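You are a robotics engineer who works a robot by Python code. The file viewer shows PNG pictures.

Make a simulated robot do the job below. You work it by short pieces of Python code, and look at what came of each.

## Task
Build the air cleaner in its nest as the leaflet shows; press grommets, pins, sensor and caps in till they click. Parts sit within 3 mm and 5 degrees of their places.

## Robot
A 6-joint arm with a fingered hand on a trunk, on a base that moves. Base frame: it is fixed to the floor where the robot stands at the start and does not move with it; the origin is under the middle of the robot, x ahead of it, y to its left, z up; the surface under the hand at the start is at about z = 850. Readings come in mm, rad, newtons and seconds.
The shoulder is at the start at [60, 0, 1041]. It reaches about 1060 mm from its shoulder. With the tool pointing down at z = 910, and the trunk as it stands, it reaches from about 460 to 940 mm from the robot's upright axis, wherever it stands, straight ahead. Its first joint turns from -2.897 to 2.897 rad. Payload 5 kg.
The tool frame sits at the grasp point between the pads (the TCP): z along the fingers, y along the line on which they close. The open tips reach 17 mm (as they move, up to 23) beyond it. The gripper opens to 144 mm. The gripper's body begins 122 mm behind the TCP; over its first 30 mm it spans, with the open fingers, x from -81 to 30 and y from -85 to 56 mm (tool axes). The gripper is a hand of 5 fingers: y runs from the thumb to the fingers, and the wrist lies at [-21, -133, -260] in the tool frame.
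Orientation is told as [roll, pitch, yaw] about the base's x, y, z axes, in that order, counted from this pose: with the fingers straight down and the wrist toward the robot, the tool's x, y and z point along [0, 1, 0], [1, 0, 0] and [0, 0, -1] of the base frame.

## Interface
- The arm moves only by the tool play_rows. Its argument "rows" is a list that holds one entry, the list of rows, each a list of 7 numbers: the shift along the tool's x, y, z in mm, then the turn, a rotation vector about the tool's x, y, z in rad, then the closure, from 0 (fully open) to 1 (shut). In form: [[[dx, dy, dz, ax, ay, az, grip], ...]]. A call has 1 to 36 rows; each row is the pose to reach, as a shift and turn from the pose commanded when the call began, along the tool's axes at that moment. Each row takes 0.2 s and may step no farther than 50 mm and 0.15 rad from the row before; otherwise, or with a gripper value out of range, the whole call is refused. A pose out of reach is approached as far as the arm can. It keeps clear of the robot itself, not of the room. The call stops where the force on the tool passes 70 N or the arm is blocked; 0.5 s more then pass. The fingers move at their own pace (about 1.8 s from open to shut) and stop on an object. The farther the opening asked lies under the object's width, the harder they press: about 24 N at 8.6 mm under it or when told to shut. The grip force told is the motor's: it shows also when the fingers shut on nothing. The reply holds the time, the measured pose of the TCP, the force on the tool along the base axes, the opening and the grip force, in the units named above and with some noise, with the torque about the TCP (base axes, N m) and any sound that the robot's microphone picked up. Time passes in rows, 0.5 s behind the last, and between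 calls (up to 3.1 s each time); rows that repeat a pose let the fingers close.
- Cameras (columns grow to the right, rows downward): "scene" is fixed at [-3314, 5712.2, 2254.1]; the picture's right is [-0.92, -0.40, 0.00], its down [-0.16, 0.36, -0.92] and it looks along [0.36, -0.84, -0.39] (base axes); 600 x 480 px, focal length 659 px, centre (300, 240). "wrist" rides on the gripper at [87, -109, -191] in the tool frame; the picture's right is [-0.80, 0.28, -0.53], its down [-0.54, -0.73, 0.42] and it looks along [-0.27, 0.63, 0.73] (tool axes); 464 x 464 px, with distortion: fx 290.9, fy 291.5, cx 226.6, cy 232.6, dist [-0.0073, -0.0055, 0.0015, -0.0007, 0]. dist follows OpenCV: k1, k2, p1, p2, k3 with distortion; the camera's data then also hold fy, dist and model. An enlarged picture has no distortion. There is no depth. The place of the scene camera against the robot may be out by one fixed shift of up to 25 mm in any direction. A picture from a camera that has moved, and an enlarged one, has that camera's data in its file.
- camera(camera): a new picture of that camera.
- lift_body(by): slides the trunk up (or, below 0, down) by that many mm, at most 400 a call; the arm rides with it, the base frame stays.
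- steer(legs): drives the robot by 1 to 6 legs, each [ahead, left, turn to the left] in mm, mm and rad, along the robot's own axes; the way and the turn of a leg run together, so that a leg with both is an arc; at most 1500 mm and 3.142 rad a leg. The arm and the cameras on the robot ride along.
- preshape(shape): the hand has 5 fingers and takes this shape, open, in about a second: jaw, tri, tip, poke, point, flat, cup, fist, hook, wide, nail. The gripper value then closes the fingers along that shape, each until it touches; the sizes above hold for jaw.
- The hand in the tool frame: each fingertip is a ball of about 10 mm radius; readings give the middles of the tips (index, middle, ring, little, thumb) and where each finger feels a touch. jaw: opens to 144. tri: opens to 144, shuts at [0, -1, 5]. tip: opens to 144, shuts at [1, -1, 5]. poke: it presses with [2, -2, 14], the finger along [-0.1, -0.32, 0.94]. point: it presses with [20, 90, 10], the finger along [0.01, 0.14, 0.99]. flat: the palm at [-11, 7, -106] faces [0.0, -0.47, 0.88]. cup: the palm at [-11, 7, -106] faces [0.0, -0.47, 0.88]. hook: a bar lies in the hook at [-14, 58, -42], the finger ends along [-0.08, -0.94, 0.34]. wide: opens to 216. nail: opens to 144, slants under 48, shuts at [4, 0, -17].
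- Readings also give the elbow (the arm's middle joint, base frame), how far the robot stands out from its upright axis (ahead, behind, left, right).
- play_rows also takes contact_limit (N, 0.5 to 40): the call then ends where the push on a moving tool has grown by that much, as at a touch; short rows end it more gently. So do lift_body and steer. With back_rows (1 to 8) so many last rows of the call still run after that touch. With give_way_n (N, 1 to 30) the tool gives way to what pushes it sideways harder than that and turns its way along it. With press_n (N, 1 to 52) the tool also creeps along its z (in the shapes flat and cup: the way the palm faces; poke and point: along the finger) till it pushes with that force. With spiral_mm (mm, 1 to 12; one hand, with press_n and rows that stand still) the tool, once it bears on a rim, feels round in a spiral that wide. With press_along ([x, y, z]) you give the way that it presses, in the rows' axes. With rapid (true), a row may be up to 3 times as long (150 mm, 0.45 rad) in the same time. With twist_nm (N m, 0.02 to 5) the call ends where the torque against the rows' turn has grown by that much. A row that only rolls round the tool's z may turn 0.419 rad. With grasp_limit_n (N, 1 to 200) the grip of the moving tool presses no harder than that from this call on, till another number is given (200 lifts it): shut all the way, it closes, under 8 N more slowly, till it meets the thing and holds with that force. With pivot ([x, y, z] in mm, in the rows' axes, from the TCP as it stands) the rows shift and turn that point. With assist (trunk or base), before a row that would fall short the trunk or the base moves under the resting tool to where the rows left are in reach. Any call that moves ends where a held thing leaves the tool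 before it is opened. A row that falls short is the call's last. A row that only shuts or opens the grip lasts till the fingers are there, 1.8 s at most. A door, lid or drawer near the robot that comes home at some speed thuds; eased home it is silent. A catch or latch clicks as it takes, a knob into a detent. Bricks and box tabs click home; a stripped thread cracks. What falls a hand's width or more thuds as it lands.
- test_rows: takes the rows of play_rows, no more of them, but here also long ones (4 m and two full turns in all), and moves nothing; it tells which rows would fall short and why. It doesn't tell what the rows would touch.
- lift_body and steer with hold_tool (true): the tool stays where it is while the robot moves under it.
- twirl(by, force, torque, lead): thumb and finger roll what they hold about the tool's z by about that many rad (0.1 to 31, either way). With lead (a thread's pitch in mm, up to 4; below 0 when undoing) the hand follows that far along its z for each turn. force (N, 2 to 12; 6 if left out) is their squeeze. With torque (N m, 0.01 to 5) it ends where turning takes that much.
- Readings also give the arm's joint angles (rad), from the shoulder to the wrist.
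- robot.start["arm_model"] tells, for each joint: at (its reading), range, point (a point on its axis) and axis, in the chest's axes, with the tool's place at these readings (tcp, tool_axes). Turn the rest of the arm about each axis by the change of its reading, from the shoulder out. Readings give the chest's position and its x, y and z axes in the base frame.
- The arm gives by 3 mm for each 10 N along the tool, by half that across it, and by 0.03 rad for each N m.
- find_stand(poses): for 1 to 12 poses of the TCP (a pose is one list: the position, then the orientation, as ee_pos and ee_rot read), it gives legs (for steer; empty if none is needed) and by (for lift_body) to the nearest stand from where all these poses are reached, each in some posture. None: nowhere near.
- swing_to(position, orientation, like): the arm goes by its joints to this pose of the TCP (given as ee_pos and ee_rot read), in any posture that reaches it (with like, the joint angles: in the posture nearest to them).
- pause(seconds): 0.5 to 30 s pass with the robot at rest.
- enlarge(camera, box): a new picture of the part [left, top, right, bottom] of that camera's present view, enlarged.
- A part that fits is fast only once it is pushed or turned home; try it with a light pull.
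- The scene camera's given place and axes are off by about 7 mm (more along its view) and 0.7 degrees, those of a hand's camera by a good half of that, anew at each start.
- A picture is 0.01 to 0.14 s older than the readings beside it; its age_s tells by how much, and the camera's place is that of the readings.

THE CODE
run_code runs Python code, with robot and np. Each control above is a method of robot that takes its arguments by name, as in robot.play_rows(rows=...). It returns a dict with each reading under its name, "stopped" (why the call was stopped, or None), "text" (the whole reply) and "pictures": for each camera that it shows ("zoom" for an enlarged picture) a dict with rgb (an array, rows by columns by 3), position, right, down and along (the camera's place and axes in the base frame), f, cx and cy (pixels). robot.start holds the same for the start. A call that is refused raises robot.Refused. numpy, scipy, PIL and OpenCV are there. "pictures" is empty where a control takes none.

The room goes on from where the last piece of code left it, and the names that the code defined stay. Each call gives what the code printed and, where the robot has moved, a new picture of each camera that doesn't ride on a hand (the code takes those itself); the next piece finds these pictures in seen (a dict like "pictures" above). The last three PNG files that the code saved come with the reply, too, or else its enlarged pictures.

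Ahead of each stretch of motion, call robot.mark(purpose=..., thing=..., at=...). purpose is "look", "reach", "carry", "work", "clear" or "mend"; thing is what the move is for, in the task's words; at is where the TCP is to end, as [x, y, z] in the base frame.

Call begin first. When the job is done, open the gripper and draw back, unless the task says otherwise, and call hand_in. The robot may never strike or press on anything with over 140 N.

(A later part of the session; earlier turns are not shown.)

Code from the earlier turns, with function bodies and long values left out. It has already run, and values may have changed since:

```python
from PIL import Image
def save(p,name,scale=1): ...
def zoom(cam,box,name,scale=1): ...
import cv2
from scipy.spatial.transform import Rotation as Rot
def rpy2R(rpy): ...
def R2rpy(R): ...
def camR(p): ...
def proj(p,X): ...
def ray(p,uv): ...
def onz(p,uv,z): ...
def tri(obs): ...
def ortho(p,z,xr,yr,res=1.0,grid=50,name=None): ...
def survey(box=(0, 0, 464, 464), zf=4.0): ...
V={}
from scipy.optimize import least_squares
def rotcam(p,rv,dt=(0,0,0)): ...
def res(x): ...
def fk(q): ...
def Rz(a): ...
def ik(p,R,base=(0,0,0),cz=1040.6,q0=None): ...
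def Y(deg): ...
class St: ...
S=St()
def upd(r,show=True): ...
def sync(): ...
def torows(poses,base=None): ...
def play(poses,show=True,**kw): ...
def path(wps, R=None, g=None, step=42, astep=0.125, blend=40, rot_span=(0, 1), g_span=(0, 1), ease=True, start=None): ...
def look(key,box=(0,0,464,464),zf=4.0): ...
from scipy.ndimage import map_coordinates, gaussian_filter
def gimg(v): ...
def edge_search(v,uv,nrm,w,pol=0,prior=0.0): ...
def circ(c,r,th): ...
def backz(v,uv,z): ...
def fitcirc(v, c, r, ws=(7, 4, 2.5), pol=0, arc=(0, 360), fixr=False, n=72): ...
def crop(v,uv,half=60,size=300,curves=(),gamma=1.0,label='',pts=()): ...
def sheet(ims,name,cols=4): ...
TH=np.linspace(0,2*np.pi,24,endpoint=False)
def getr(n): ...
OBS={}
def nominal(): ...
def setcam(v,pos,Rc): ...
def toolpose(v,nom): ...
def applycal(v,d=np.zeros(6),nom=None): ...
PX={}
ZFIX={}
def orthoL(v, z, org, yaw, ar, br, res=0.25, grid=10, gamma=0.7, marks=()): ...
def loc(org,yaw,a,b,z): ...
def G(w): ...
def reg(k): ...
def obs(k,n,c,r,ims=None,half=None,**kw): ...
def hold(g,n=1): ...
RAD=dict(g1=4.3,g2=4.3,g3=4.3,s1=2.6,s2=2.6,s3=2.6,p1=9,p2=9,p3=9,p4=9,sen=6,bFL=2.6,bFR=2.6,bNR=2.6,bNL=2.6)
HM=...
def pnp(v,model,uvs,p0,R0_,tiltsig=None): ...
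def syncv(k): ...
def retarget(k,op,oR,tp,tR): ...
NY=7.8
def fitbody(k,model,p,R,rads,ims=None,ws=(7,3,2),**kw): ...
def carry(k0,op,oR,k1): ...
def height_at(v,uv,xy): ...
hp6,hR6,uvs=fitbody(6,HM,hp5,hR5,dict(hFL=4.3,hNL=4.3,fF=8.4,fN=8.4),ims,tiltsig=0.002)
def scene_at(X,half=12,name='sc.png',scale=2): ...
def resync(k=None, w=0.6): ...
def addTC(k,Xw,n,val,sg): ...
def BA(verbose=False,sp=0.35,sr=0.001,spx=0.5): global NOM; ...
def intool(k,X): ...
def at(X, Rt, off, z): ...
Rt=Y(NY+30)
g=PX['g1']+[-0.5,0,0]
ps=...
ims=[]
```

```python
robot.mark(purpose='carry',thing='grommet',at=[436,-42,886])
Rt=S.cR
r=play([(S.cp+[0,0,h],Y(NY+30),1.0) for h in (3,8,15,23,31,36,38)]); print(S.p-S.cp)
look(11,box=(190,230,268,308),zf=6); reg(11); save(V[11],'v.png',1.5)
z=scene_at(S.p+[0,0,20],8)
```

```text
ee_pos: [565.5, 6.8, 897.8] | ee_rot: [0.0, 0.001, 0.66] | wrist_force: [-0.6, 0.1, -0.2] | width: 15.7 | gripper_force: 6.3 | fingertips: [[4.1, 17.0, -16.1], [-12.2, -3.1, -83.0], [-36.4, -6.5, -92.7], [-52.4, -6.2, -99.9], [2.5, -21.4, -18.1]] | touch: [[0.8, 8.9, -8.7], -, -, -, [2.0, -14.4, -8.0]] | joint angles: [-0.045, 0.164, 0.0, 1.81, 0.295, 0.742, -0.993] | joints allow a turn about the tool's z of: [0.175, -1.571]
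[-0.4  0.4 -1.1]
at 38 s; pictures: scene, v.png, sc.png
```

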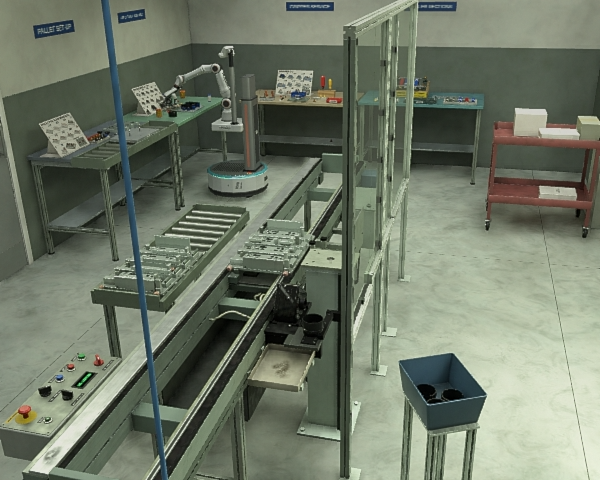

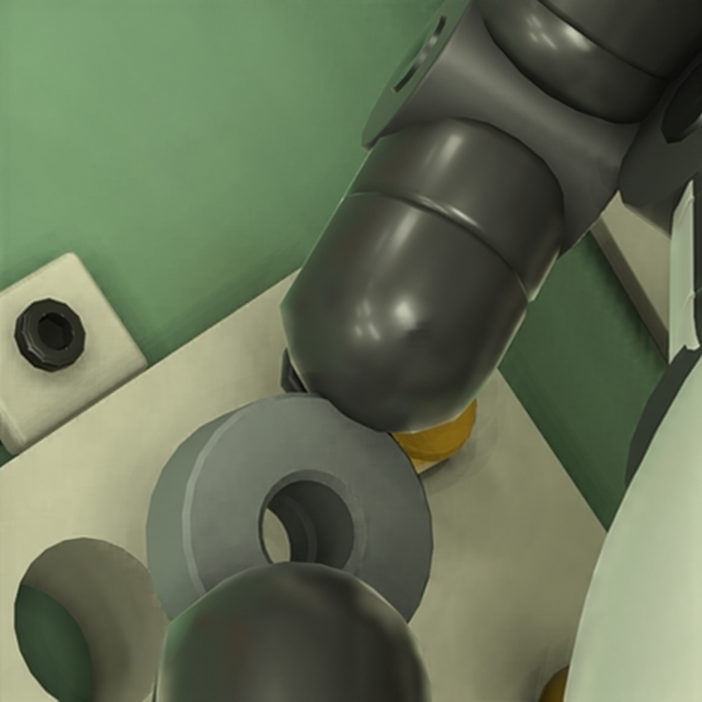

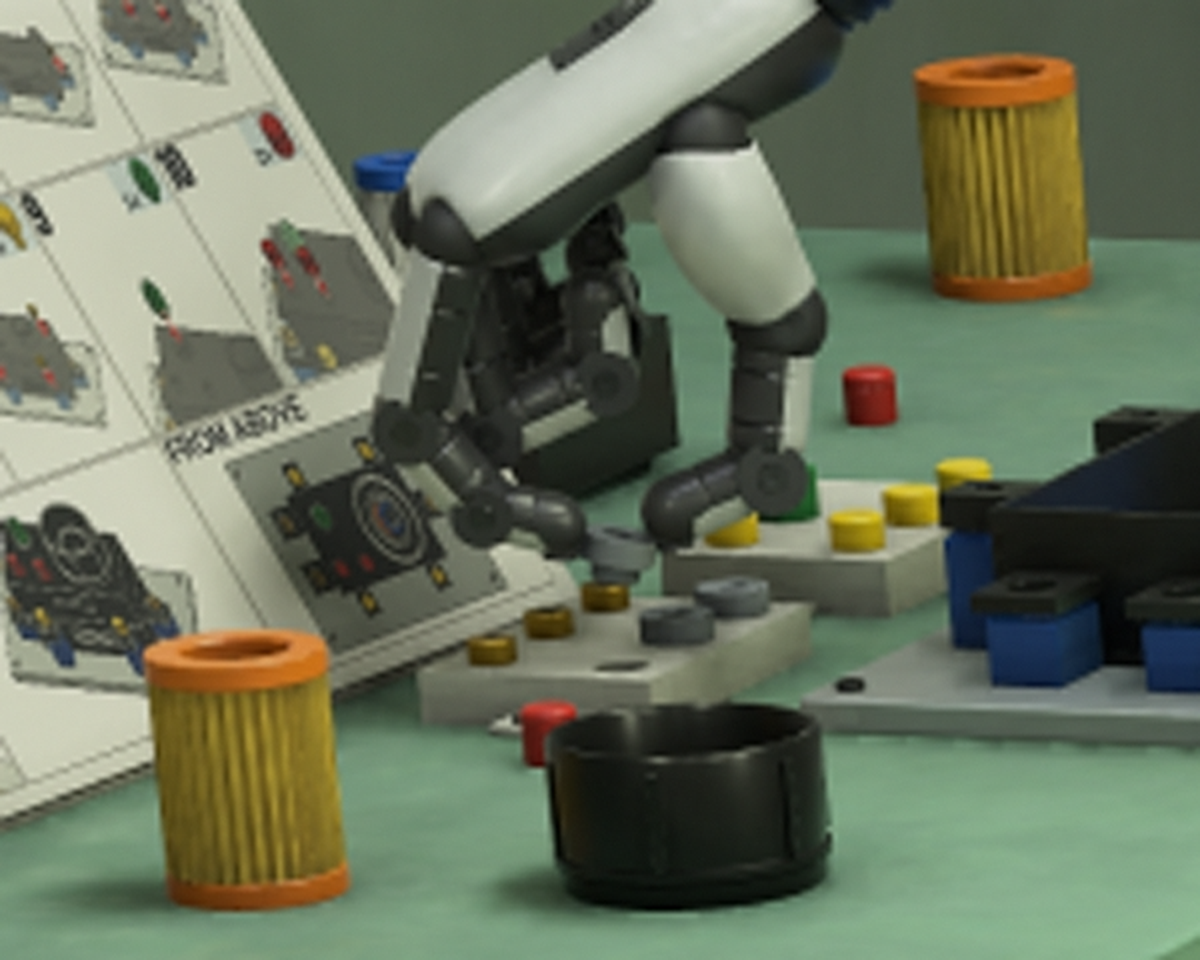

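```python
def revpts(v,c,ax,r,h,th):
    ax=ax/np.linalg.norm(ax); e1=np.array(v['position'])-c; e1-=ax*(e1@ax); e1/=np.linalg.norm(e1); e2=np.cross(ax,e1)
    return c+h*ax+r*(np.cos(th)[:,None]*e1+np.sin(th)[:,None]*e2)
def axv(t): return np.array([t[0],t[1],1.0])/np.sqrt(1+t[0]**2+t[1]**2)
def revcurves(v,c,ax,edges,n=None):
    out=[]
    for r,h,a0,a1,*_ in edges: out.append(revpts(v,c,ax,r,h,np.radians(np.linspace(a0,a1,n or max(6,int((a1-a0)/6)),endpoint=False))))
    return out
def fitrev(v,c,t,edges,ws=(6,4,2.5,1.5),mask=None,zprior=None,tprior=None,verbose=True):
    # body of revolution: c = middle of its top face, t = tilt of its axis; edges (r,h,from,to[,polarity]), angles from the side facing the camera
    x=np.r_[c,t].astype(float)
    ths=[np.radians(np.linspace(e[2],e[3],max(6,int((e[3]-e[2])/4)),endpoint=False)) for e in edges]
    def pts(x,dt=0): return proj(v,np.vstack([revpts(v,x[:3],axv(x[3:]),e[0],e[1],th+dt) for e,th in zip(edges,ths)]))
    idx=np.concatenate([[i]*len(th) for i,th in enumerate(ths)])
    for w in ws:
        uv=pts(x); tg=pts(x,0.01)-uv; nr=np.c_[-tg[:,1],tg[:,0]]; nr/=np.linalg.norm(nr,axis=1)[:,None]
        E=np.zeros_like(uv); M=np.zeros(len(uv))
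        for i,e in enumerate(edges):
            s=idx==i; E[s],M[s]=edge_search(v,uv[s],nr[s],w,e[4] if len(e)>4 else 0,0.5)
        ok=M>2.0
        if mask is not None: ok&=~mask(uv)
        def f(y):
            e=((pts(y)-E)*nr).sum(1)[ok]; e=e/np.sqrt(np.sqrt(1+(e/0.6)**2*1.0))
            if zprior: e=np.r_[e,(y[2]-zprior[0])/zprior[1]*1.5]
            if tprior: e=np.r_[e,(y[3:]-tprior[0])/tprior[1]*1.5]
            return e
        s=least_squares(f,x,x_scale=[1,1,1,.05,.05]); x=s.x
    res=((pts(x)-E)*nr).sum(1)
    if verbose: print('rev',x[:3].round(2),'tilt deg',np.degrees(np.arctan(x[3:])).round(1),'res',[round(float(np.median(res[ok&(idx==i)])),2) if (ok&(idx==i)).any() else None for i in range(len(edges))],'med',np.median(np.abs(res[ok])).round(2),int(ok.sum()))
    return x[:3],x[3:]
def polymask(*polys):
    from matplotlib.path import Path
    return lambda uv: np.any([Path(p).contains_points(uv) for p in polys],0)
def cvmask(*polys):
    ps=[np.array(p,np.float32) for p in polys]
    return lambda uv: np.array([any(cv2.pointPolygonTest(p,(float(a),float(b)),False)>=0 for p in ps) for a,b in uv])
def tipmask(v,extra=2.0):
    p,Rt=v['tool']; T=np.array(v['tips']); out=[]
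    for t,d,r in ((T[0],np.array([0,30,-12]),9.5),(T[4],np.array([0,-30,-13]),11.0)):
        for s in np.linspace(-0.06,1,10):
            X=p+Rt@(t+s*d); out.append((proj(v,X)[0],(r+extra*0.5)*v['f']/np.linalg.norm(X-v['position'])))
    return lambda uv: np.any([np.linalg.norm(uv-c,axis=1)<r for c,r in out],0)
GE=[(4.35,-0.6,0,360),(5.0,0,90,270),(12.0,-0.5,95,265),(11.5,0,-80,80),(12.0,-0.6,-80,80),(12.0,-8,-80,80)]
ims=[]
for k in (9,10):
    c,t=fitrev(V[k],PX['g1']+[0,0,0.3],[0,0],GE,ws=(3,2,1.5),mask=tipmask(V[k]),tprior=(0,0.003),zprior=(PX['g1'][2]+0.3,0.2))
    ims.append(crop(V[k],proj(V[k],c)[0],110*V[k]['f']/1745,600,revcurves(V[k],c,axv(t),GE),0.6))
ims.append(crop(V[11],np.array([200,355]),110,600,[],0.6))
sheet(ims,'c.png',2)
```

```text
rev [563.91   9.53 874.76] tilt deg [ 0. -0.] res [-0.25, -0.55, 0.07, -0.18, 0.41, -0.36] med 0.43 284
rev [563.34   9.27 874.74] tilt deg [-0.  0.] res [-0.48, 0.34, -0.79, -0.23, 0.13, 0.22] med 0.7 168
at 38 s; pictures: c.png
```

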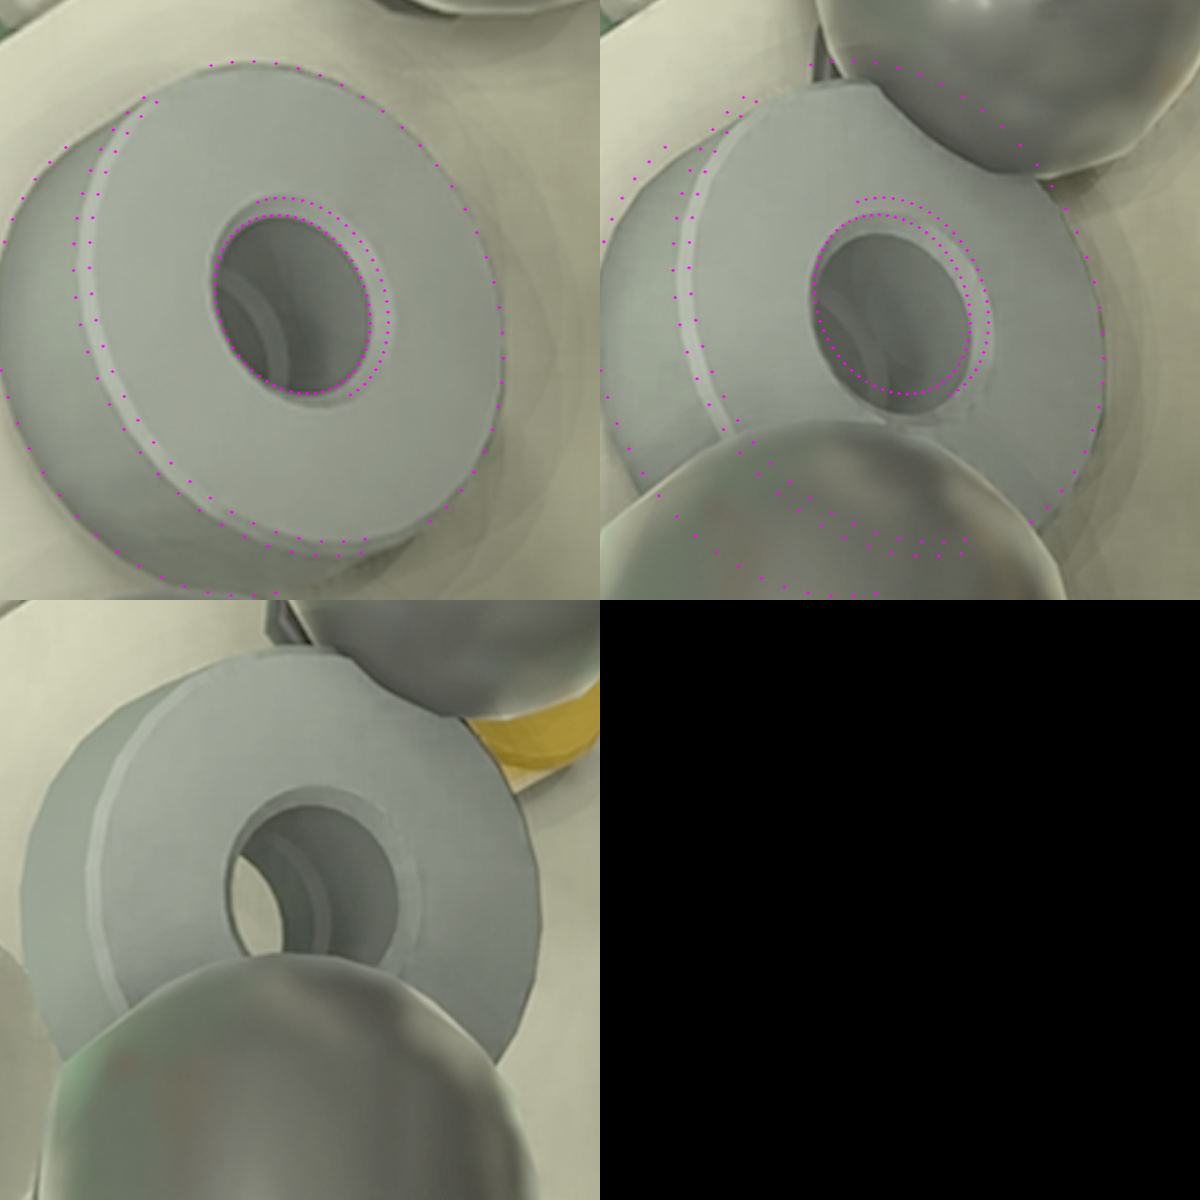

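```python
def revscore(v,c,t,edges,mask=None):
    G_=gimg(v); cs=[];ts=[]
    for e in edges:
        th=np.radians(np.arange(e[2],e[3],5.0)); cs.append(revpts(v,c,axv(t),e[0],e[1],th)); ts.append(revpts(v,c,axv(t),e[0],e[1],th+0.01))
    uv=proj(v,np.vstack(cs)); tg=proj(v,np.vstack(ts))-uv; nr=np.c_[-tg[:,1],tg[:,0]]; nr/=np.linalg.norm(nr,axis=1)[:,None]
    a=uv+nr-0.5; b=uv-nr-0.5
    d=np.linalg.norm([map_coordinates(G_[...,k],[a[:,1],a[:,0]],order=1,mode='nearest')-map_coordinates(G_[...,k],[b[:,1],b[:,0]],order=1,mode='nearest') for k in range(3)],axis=0)
    if mask is not None: d=d[~mask(uv)]
    return float(np.sqrt(d).mean())
def multirev(v,c,edges,mask=None,n=24,sc=1.0,st=0.15,t0=(0,0),seed=0,**kw):
    rg=np.random.default_rng(seed); best=[]
    for i in range(n):
        try: a,t=fitrev(v,np.array(c)+rg.normal(0,sc,3)*(i>0),np.array(t0)+rg.normal(0,st,2)*(i>0),edges,ws=(12,8,5,3,2),mask=mask,verbose=False,**kw)
        except Exception as e: continue
        best.append((revscore(v,a,t,edges,mask),a,t))
    best.sort(key=lambda b:-b[0]); print('scores',[round(b[0],2) for b in best[:6]])
    return fitrev(v,best[0][1],best[0][2],edges,ws=(2,1.5),mask=mask,**kw)
GE=[(4.37,-0.6,0,360),(5.05,0,90,270),(12.0,-0.6,95,265),(11.45,0,-80,80),(12.0,-0.6,-80,80),(12.0,-7.7,-80,80)]
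ims=[]
for k in (10,11):
    v=V[k]; p,Rt=v['tool']; c0=onz(v,(222,332) if k==10 else (205,352),p[2]+(13.5 if k==10 else 10.5))
    c,t=multirev(v,c0,GE,tipmask(v),n=12,zprior=(c0[2],1.5)); print(intool(k,c),(Rt.T@axv(t)).round(3))
    ims.append(crop(v,proj(v,c)[0],120,600,revcurves(v,c,axv(t),GE),0.6))
sheet(ims,'c.png',2)
```

```text
scores [4.23, 4.22, 4.22, 4.2, 4.19, 4.19]
rev [560.6    8.55 877.51] tilt deg [-1.7  3. ] res [0.07, -0.74, 0.34, -0.27, -0.53, -0.04] med 0.28 182
[  5.04  -3.21 -17.07] [ 0.06   0.007 -0.998]
scores [4.6, 4.6, 4.6, 4.58, 4.53, 4.41]
rev [559.85   7.62 910.45] tilt deg [-8.9 -5.1] res [0.17, -0.58, -0.32, 0.0, 0.35, -0.32] med 0.29 168
[  4.3   -4.19 -13.04] [ 0.026 -0.176 -0.984]
at 38 s; pictures: c.png
```

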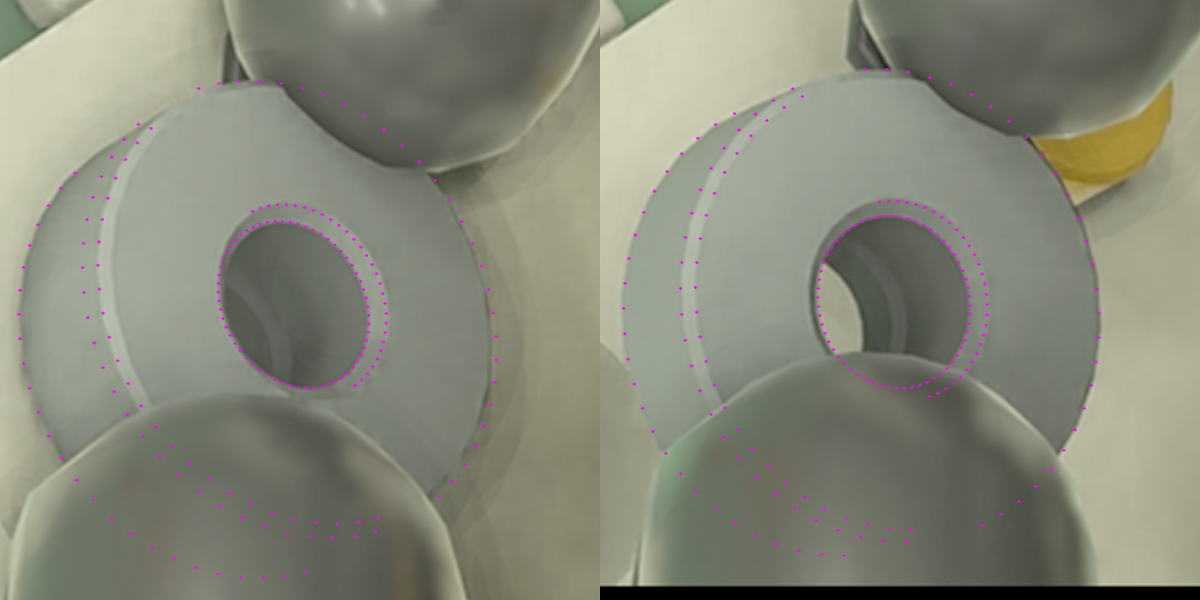

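```python
hp6,hR6,uvs=fitbody(6,HM,hp6+[-3.3,0,2.6],hR6,dict(hFL=4.3,hNL=4.3,fF=8.4,fN=8.4),tiltsig=0.001)
for n in HM: PX[n]=hp6+hR6@HM[n]
print(PX['fF'],PX['fN'],PX['fR'])
def alignR(yaw,ax_tool,frac=1.0):
    # tool orientation near the given yaw in which the held part's axis (tool frame) points straight up
    Rt=Y(yaw); a=Rt@np.array(ax_tool,float); a/=np.linalg.norm(a); rv=np.cross(a,[0,0,1]); s=np.linalg.norm(rv)
    return Rot.from_rotvec(rv/max(s,1e-9)*np.arcsin(s)*frac).as_matrix()@Rt
ct=np.array([3.5,-3.2,-11.3]); at_=np.array([0.026,-0.176,-0.984])
Rt=alignR(NY,at_); top=PX['fF']+[0,0,8+22]; tp=top-Rt@ct; print(tp,R2rpy(Rt))
resync(11)
robot.mark(purpose='carry',thing='grommet',at=(tp-[0,0,22]).round().tolist())
ps=path([S.cp+[-25,-5,28],tp+[15,5,22],tp],R=Rt,step=22,astep=0.08,rot_span=(0.05,0.85)); ps+=[ps[-1]]
print(len(ps)); r=play(ps); print(S.p-S.cp)
look(12,box=(120,230,275,385),zf=6); reg(12); save(V[12],'v.png',1)
```

```text
pose [ 425.18 -151.1   911.25] [0.18 0.27 7.69] [-0.1 -0.4 -0.3 -0.1  0.4  0.1  0.   0.3  0.1  0.1]
[436.98710769 -37.4400292  891.47941022] [383.47279881 -44.6616412  891.73837973] [ 439.91558565 -261.05594945  890.89270215]
[438.56347576 -40.45156744 909.70546861] [0.02641662 0.17692976 0.13847888]
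12
ee_pos: [436.8, -39.6, 911.1] | ee_rot: [0.029, 0.178, 0.137] | wrist_force: [0.0, 0.6, 0.2] | width: 15.7 | gripper_force: 5.6 | fingertips: [[4.1, 17.0, -16.1], [-12.2, -3.1, -83.0], [-36.4, -6.5, -92.7], [-52.4, -6.2, -99.9], [2.5, -21.4, -18.1]] | touch: [[1.1, 9.2, -9.0], -, -, -, [1.2, -14.0, -8.3]] | joint angles: [-0.127, -0.166, 0.0, 2.094, -0.272, 0.867, -0.072] | joints allow a turn about the tool's z of: [2.443, -2.094]
[-1.76347576  0.85156744  1.39453139]
at 41 s; pictures: scene, v.png
```

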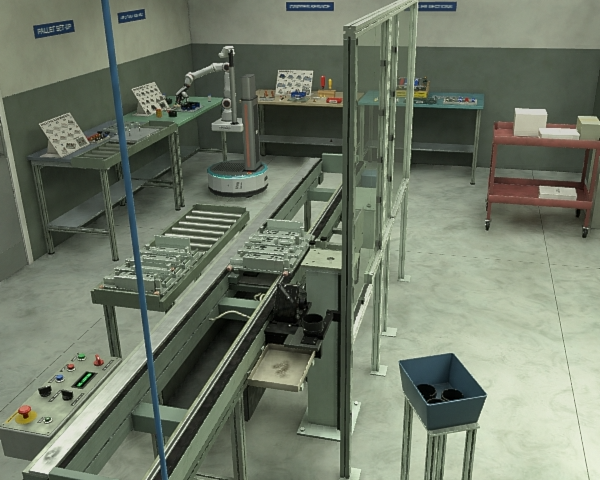

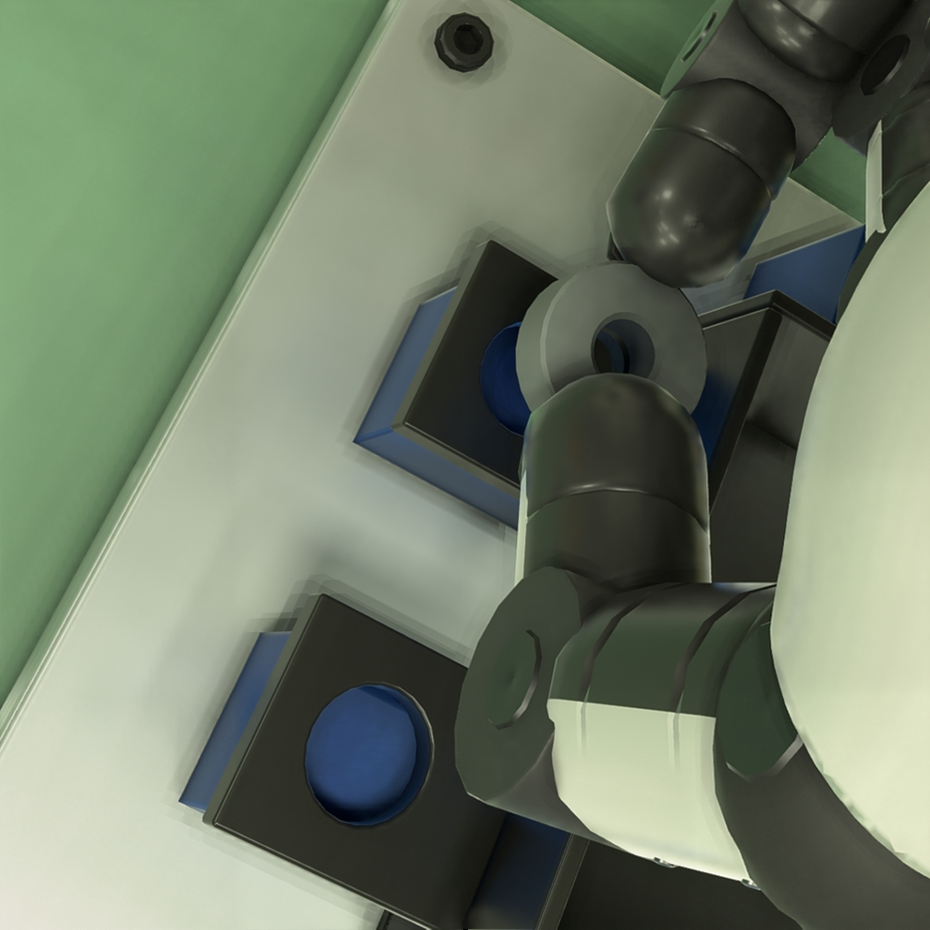

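```python
ims=[]
obs(12,'fN',PX['fN'],8.35,ims,ws=(8,4,2)); obs(12,'bFL',PX['bFL'],2.6,ims,ws=(8,3,2),pol=1,fixr=True,half=50)
c,r_=obs(12,'tmp',PX['fF'],8.35,ims,ws=(8,4,2),arc=(-70,50),fixr=True); OBS.pop((12,'tmp')); print('fF seen',c)
ZFIX['fN']=(891.6,0.5)
BA(); print(PX['fN'],PX['fF'])
v=V[12]; p,Rt=v['tool']; a=Rt@at_
c,t=multirev(v,p+Rt@ct,GE,tipmask(v),n=6,sc=0.5,st=0.05,t0=a[:2]/a[2],zprior=((p+Rt@ct)[2],0.3)); print(intool(12,c),(Rt.T@axv(t)).round(3))
ims.append(crop(v,proj(v,c)[0],120,200,revcurves(v,c,axv(t),GE),0.6)); sheet(ims,'c.png',4)
print(fitcirc(v,PX['fF'],8.35,ws=(6,3,2),arc=(-70,50),fixr=True), fitcirc(v,PX['fN'],8.35,ws=(6,3,2)))
```

```text
fF seen [436.74517423 -36.97485826 891.47941022]
mount [-0.58 -3.92 -2.7 ] [-0.0045 -0.0005  0.0063] sd [0.57 0.43 0.46] rms px 0.14 TC [ 0.7 -1.1 -0.  -0.6  1.1] last view [ 0.17 -0.22 -0.11] [-0.0001  0.0002  0.0002]
[383.32172299 -44.59095166 891.51266429] [436.98710769 -37.4400292  891.47941022]
scores [4.51, 4.51, 4.51, 4.51, 4.51, 4.26]
rev [435.7  -36.94 922.54] tilt deg [-0.8 -0.8] res [0.01, -0.48, -0.54, 0.0, 0.26, -0.72] med 0.25 151
[  3.91  -3.22 -11.43] [ 0.017 -0.192 -0.981]
(array([436.8238155 , -37.10805536, 891.47941022]), 8.35, 0.008432406118499713) (array([383.27259853, -44.56621453, 891.51266429]), np.float64(8.395766156012138), 0.037269850574746854)
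at 41 s; pictures: c.png
```

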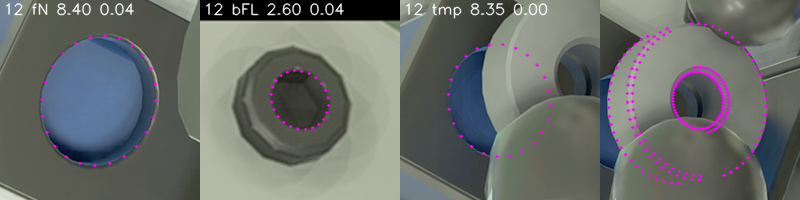

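```python
syncv(12); base=S.cp+[0.95,-0.45,0]; Rt=S.cR; z0=base[2]-(922.54-899.5); print('seat TCP z',z0)
ps=[(np.array([base[0],base[1],z0+h]),Rt,1.0) for h in (19,14.5,10.5,8,6,4.5,3,1.5,0,-1,-2)]
r=play(ps,contact_limit=4); print(S.p-[base[0],base[1],z0])
def held(k,box=(175,235,270,330)):
    look(k,box=box,zf=464/(box[2]-box[0])); reg(k); return V[k]
v=held(13); save(v,'v.png',1.5)
```

```text
seat TCP z 887.578625235119
ee_pos: [438.7, -40.7, 888.8] | ee_rot: [0.027, 0.179, 0.137] | wrist_force: [1.7, -0.4, 1.9] | width: 15.7 | gripper_force: 5.7 | fingertips: [[4.1, 17.0, -16.1], [-12.2, -3.1, -83.0], [-36.4, -6.5, -92.7], [-52.4, -6.2, -99.9], [2.5, -21.4, -18.1]] | touch: [[2.3, 9.5, -9.1], -, -, -, [1.3, -13.7, -8.0]] | joint angles: [-0.126, -0.145, 0.0, 2.129, -0.257, 0.805, -0.051] | joints allow a turn about the tool's z of: [2.618, -2.094] | heard: snap | stopped in row 10: the force on the tool changed by as much as was asked; the commanded pose now lies on the row's line, as far along as the tool got
[0.44003052 0.08541636 1.22137476]
at 43 s; pictures: scene, v.png
```

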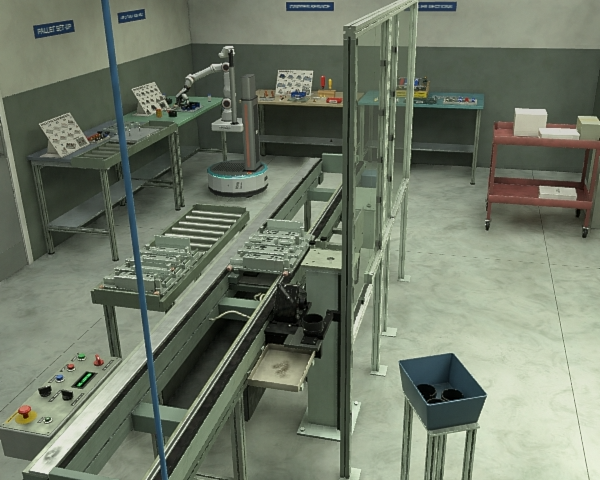

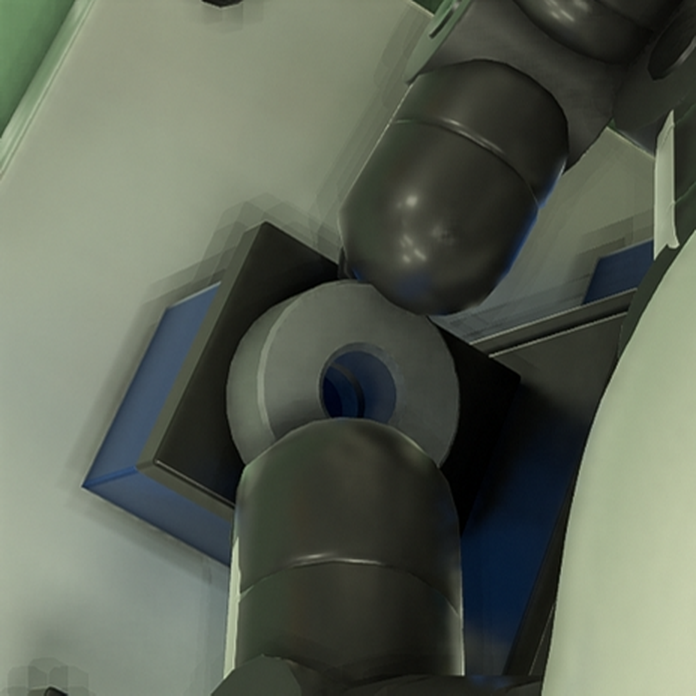

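```python
v=V[13]; c,t=multirev(v,[436.85,-37.2,900],GE,tipmask(v),n=6,sc=0.5,st=0.03,zprior=(900,0.3)); print(height_at(v,proj(v,c)[0],[436.85,-37.2]))
Image.fromarray(crop(v,proj(v,c)[0],140,700,revcurves(v,c,axv(t),GE),0.6)).save('c.png')
z=scene_at(S.p+[0,0,20],8)
```

```text
scores [4.89, 4.87, 4.86, 4.85, 4.85, 4.82]
rev [437.22 -36.71 900.15] tilt deg [3.  4.6] res [-0.15, 0.02, -0.18, -0.09, 0.6, -0.62] med 0.5 172
(np.float64(900.1360652094271), np.float64(0.6184850200092425))
at 43 s; pictures: c.png, sc.png
```

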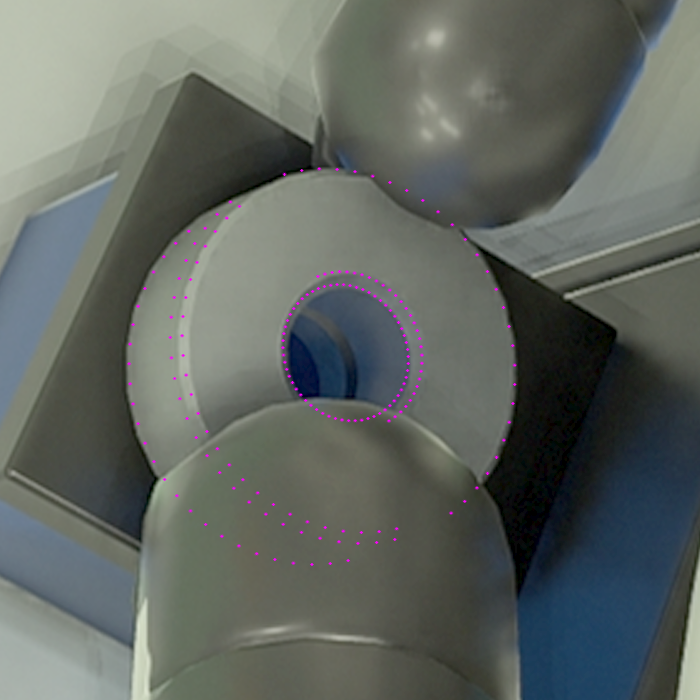

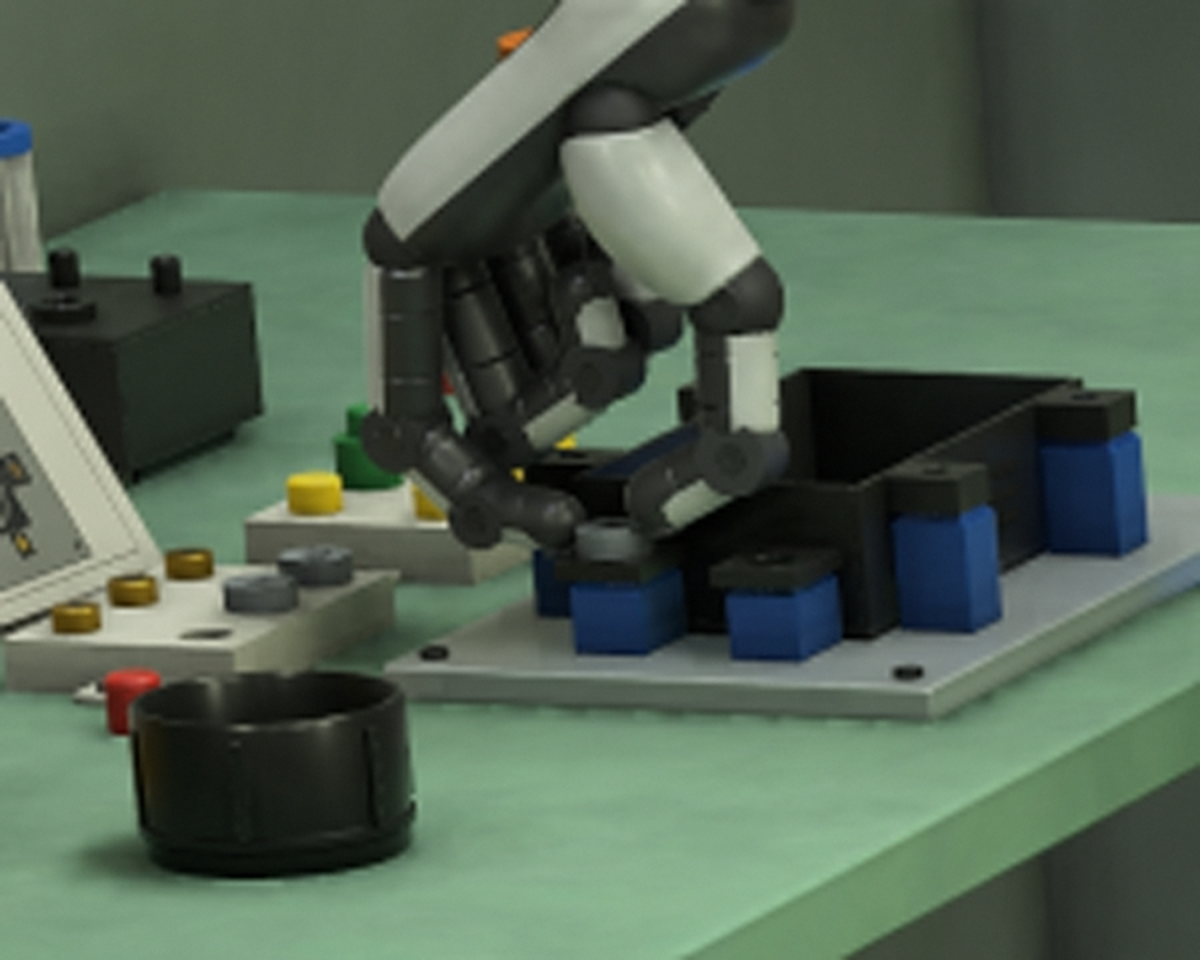

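```python
def raytool(v,uv):
    o,d=ray(v,uv); p,Rt=v['tool']; return Rt.T@(o-p),Rt.T@d
for nm,uv,y,z_ in (('thumbIP',(513,680),-54.4,-25),('indexDIP',(703,35),41.6,-20)):
    o,d=raytool(V[12],uv); print(nm,(o+d*(y-o[1])/d[1]).round(1),(o+d*(z_-o[2])/d[2]).round(1))
for nm,uv,z_ in (('thumb mid',(615,520),-21),('thumb base',(615,585),-23),('index mid',(727,135),-18)):
    o,d=raytool(V[12],uv); print(nm,(o+d*(z_-o[2])/d[2]).round(1))
```

```text
thumbIP [ 13.7 -54.4 -31.9] [ 10.6 -51.9 -25. ]
indexDIP [ 12.   41.6 -20. ] [ 12.   41.6 -20. ]
thumb mid [  3.  -28.8 -21. ]
thumb base [  1.5 -36.5 -23. ]
index mid [  2.8  30.6 -18. ]
at 43 s; pictures: none, as the robot has not moved
```

```python
BASE=(-68.3,-185,0.13); CZ=941.5
q=np.array(S.r['joint angles'])
for nm,p,Rr in [('up',(480,-35,935),Y(70)),('g2',(570,-32,861),Y(NY+135)),('mid',(470,-40,930),Y(NY+150)),('fN',(383,-45,888),alignR(NY+165,at_)),('fN',(383,-45,888),alignR(NY+172,at_)),('fN',(383,-45,888),alignR(NY+180,at_))]:
    q,e1,e2=ik(p,Rr,BASE,CZ,q); print(nm,q.round(2),round(e1,1),round(e2,3))
ps=[((480,-35,935),Y(70),.7),((570,-32,900),Y(NY+135),.7),((570,-32,861),Y(NY+135),.7),((470,-40,930),Y(NY+150),1),((383,-45,910),alignR(NY+172,at_),1),((383,-45,888),alignR(NY+172,at_),1)]
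print(robot.test_rows(rows=[torows(ps)])['text'])
```

```text
up [ 0.11  0.07  0.    1.84  0.33  1.28 -1.84] 0.0 0.0
g2 [-0.01  0.74  0.    1.06 -0.3   2.13 -3.  ] 16.6 0.122
mid [-0.13  0.37  0.    1.46 -0.37  2.05 -3.  ] 39.1 0.261
fN [-0.3   0.12  0.    1.87 -0.43  1.76 -3.  ] 33.1 0.22
fN [-0.36  0.11  0.    1.9  -0.47  1.72 -3.  ] 41.7 0.276
fN [-0.42  0.08  0.    1.95 -0.52  1.67 -3.  ] 51.0 0.337
would fall short: row 2, 3, 4, 5, 6 (row 2: joint 6 at its end (1 is at the shoulder); short by 14.0 mm and 0.192 rad; another posture of the arm reaches the last pose; with assist the robot looks for a place from which the rows are in reach)
fingertips at the last pose, as now bent (base frame): [[364.0, -48.0, 900.0], [372.0, -31.0, 969.0], [373.0, -7.0, 979.0], [373.0, 11.0, 985.0], [401.0, -47.0, 909.0]]
at 43 s; pictures: scene
```

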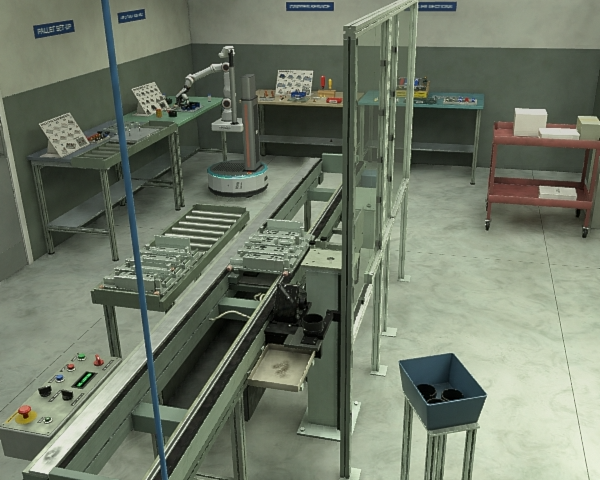

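```python
q=np.array(S.r['joint angles'])
L=[('up',(470,-40,940),Y(-30)),('up',(500,-35,940),Y(-80)),('g2',(570,-32,900),Y(NY-135)),('g2',(570,-32,861),Y(NY-135)),('mid',(470,-40,930),Y(NY-155)),('fN',(383,-45,910),alignR(NY-175,at_)),('fN',(383,-45,888),alignR(NY-180,at_)),('fN',(383,-45,888),alignR(NY-190,at_))]
for nm,p,Rr in L:
    q,e1,e2=ik(p,Rr,BASE,CZ,q); print(nm,q.round(2),round(e1,1),round(e2,3),fk(q)[2][4].round())
print(robot.test_rows(rows=[torows([(p,R,.7) for n,p,R in L])])['text'])
```

```text
up [-0.35 -0.12  0.    2.02 -0.97  1.14  1.01] 0.0 0.0 [434. 138. 259.]
up [-0.4   0.27  0.    1.57 -1.21  1.89  1.41] 0.0 0.0 [556. 207. 259.]
g2 [-0.26  0.81  0.    0.85 -1.55  2.76  1.34] 0.0 0.0 [731. 179. 219.]
g2 [-0.26  0.81  0.    0.94 -1.35  2.54  1.56] 0.0 0.0 [731. 179. 180.]
mid [-0.24  0.53  0.    1.23 -1.29  2.71  1.76] 0.0 0.0 [664. 150. 249.]
fN [-0.23  0.18  0.    1.72 -0.69  2.12  2.56] 0.0 0.0 [548. 117. 247.]
fN [-0.22  0.19  0.    1.75 -0.61  2.04  2.67] 0.0 0.0 [551. 109. 225.]
fN [-0.19  0.2   0.    1.75 -0.53  2.02  2.81] 0.0 0.0 [555.  94. 225.]
would fall short: row 8 (row 8: joint 6 at its end (1 is at the shoulder); short by 2.0 mm and 0.506 rad; another posture of the arm reaches the last pose; with assist the robot looks for a place from which the rows are in reach)
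fingertips at the last pose, as now bent (base frame): [[364.0, -48.0, 900.0], [372.0, -30.0, 969.0], [374.0, -6.0, 979.0], [375.0, 11.0, 985.0], [401.0, -48.0, 909.0]]
at 43 s; pictures: scene
```

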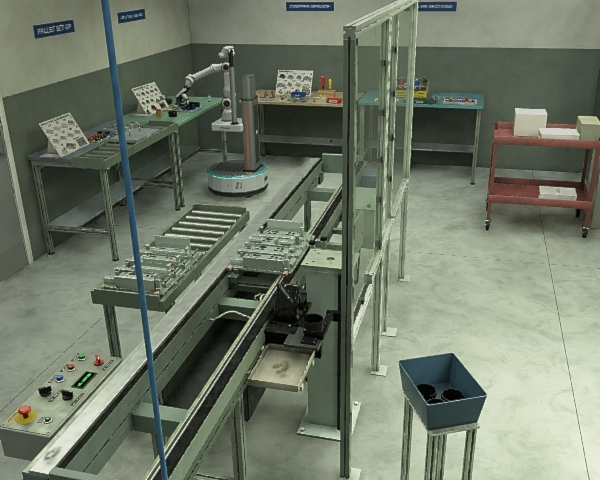

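```python
syncv(13)
robot.mark(purpose='clear',thing='grommet',at=(S.cp+[0,0,30]).round().tolist())
r=play(hold(G(35),1),False)
Rt=Y(NY-26); t=at(PX['g2'],Rt,(3.6,-1.3),880)
robot.mark(purpose='reach',thing='grommet',at=[*t[:2].round().tolist(),861])
ps=path([S.cp+[0,0,35],t+[-12,0,35],t],R=Rt,step=24,astep=0.1,blend=25,rot_span=(0.12,0.85)); ps+=[ps[-1]]
print(len(ps)); r=play(ps); print(S.p-S.cp)
look(14,box=(100,200,330,430),zf=4); reg(14); save(V[14],'v.png',1)
```

```text
11
ee_pos: [571.5, -37.1, 879.9] | ee_rot: [-0.004, -0.003, -0.319] | wrist_force: [0.3, 0.3, 0.1] | width: 35.9 | gripper_force: 0.1 | fingertips: [[3.4, 28.5, -16.1], [-11.9, -6.2, -66.8], [-34.2, -9.8, -79.1], [-51.7, -12.0, -88.2], [1.3, -29.4, -17.8]] | joint angles: [-0.218, 0.141, 0.0, 1.887, -0.845, 0.792, 0.876] | joints allow a turn about the tool's z of: [2.094, -0.349]
[ 1.91672404 -1.08840239 -0.1       ]
at 47 s; pictures: scene, v.png
```

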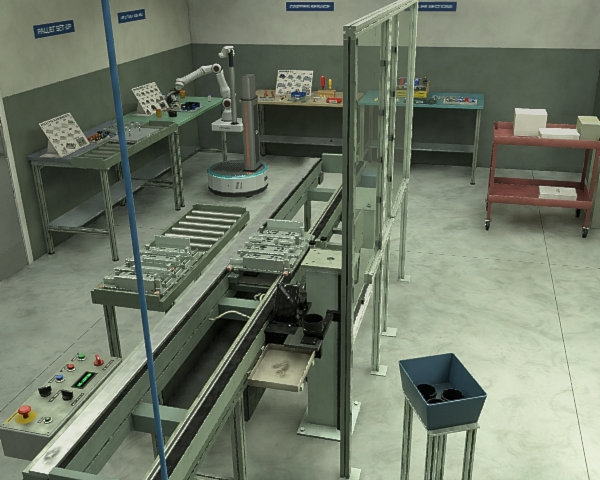

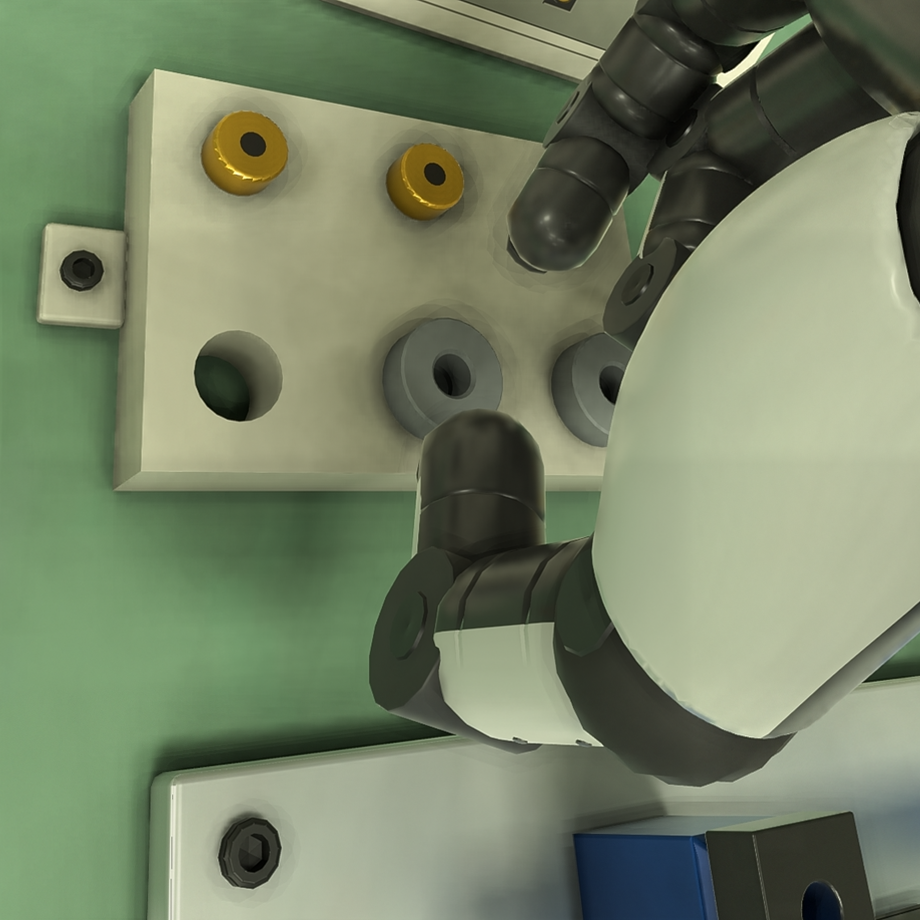

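```python
ims=[]
def obsall(k,ns,ims=None):
    for n in ns:
        if n[0]=='b' and n!='boss': obs(k,n,PX[n],2.6,ims,ws=(8,3,2),pol=1,fixr=True,half=45*V[k]['f']/1164)
        else: obs(k,n,PX[n],RAD[n],ims,ws=(8,4,2))
obsall(14,['g2','s1','s2','bFL'],ims); sheet(ims,'c.png',4); BA(); print(PX['g2'],intool(14,PX['g2']))
syncv(14); Rt=Y(NY-26); t=at(PX['g2'],Rt,(3.0,-2.0),861)
ps=[(np.array([t[0],t[1],z]),Rt,G(35)) for z in (876,871,867,864,862,860.5,859,857.5)]
r=play(ps,contact_limit=2.5); print(S.p-t)
assert 859.5<S.p[2]<863
r=play(hold(1.0,2),grasp_limit_n=5,press_n=3)
```

```text
mount [-0.82 -3.77 -2.66] [-0.0049 -0.0005  0.0063] sd [0.49 0.4  0.45] rms px 0.14 TC [ 0.9 -1.1  0.1 -0.4  1.1] last view [-0.16 -0.2  -0.24] [ 0.0001 -0.0001 -0.0004]
[569.83812486 -32.28818939 874.26356297] [ 4.41 -2.78  5.23]
ee_pos: [571.1, -34.8, 862.6] | ee_rot: [0.003, 0.002, -0.317] | wrist_force: [-0.3, -0.1, 1.9] | width: 35.5 | gripper_force: 0.0 | fingertips: [[3.4, 28.5, -16.1], [-11.9, -6.2, -66.8], [-34.2, -9.8, -79.1], [-51.7, -12.0, -88.2], [1.3, -29.4, -17.8]] | touch: [[8.2, 21.2, -6.2], -, -, -, -] | joint angles: [-0.22, 0.161, 0.0, 1.908, -0.855, 0.75, 0.927] | joints allow a turn about the tool's z of: [2.094, -0.349] | stopped in row 8: the force on the tool changed by as much as was asked; the commanded pose now lies on the row's line, as far along as the tool got
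[0.29893579 0.96277538 1.6       ]
ee_pos: [568.7, -34.6, 861.1] | ee_rot: [0.003, 0.002, -0.317] | wrist_force: [0.9, 1.5, 1.9] | mean force: [0.28, 0.46, 1.82] | width: 18.8 | gripper_force: 5.1 | fingertips: [[3.7, 18.0, -17.0], [-12.1, -5.1, -79.3], [-35.2, -7.7, -89.7], [-51.7, -8.5, -98.9], [3.0, -22.1, -17.5]] | touch: [[6.0, 10.9, -13.2], -, -, -, [2.3, -13.0, -15.1]] | joint angles: [-0.22, 0.161, 0.0, 1.911, -0.857, 0.75, 0.929] | joints allow a turn about the tool's z of: [2.094, -0.349]
at 51 s; pictures: scene, c.png
```

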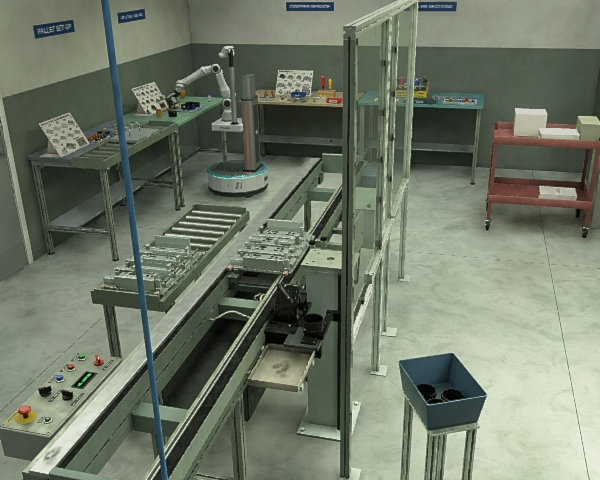

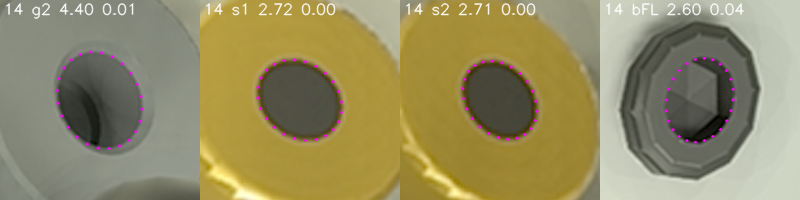

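```python
look(15,box=(190,230,268,308),zf=6); reg(15); resync(15,1.0)
Rt=alignR(NY-178,at_,0.8); tp=PX['fN']+[0,0,8+22]-Rt@ct
robot.mark(purpose='carry',thing='grommet',at=(tp-[0,0,22]).round().tolist())
p0=S.cp.copy(); R0_=Y(NY-26)
up=[(p0+[0,0,h],R0_,1.0) for h in (3,8,15,23)]
ps=up+path([p0+[-5,0,75],tp+[10,5,32],tp],R=Rt,step=24,astep=0.13,blend=35,rot_span=(0.1,0.88),start=up[-1]); ps+=[ps[-1]]
print(len(ps),robot.test_rows(rows=[torows(ps)])['text'])
r=play(ps); print(S.p-S.cp)
look(16,box=(120,220,300,400),zf=5); reg(16); save(V[16],'v.png',1)
```

```text
30 every row is in reach
fingertips at the last pose, as now bent (base frame): [[363.0, -49.0, 922.0], [374.0, -30.0, 987.0], [372.0, -7.0, 997.0], [368.0, 10.0, 1005.0], [402.0, -42.0, 929.0]]
ee_pos: [382.0, -42.8, 908.0] | ee_rot: [0.021, 0.144, -2.971] | wrist_force: [-0.2, -0.3, -0.3] | width: 17.1 | gripper_force: 5.0 | fingertips: [[4.6, 17.2, -16.1], [-12.5, -4.9, -80.7], [-36.2, -7.2, -91.0], [-51.8, -8.1, -97.6], [3.0, -22.1, -17.5]] | touch: [[4.5, 10.9, -13.9], -, -, -, [2.2, -12.8, -14.0]] | joint angles: [-0.222, 0.206, 0.0, 1.695, -0.682, 2.164, 2.569] | joints allow a turn about the tool's z of: [0.524, -2.967]
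[ 0.54133256 -1.00186008 -1.7921864 ]
at 58 s; pictures: scene, v.png
```

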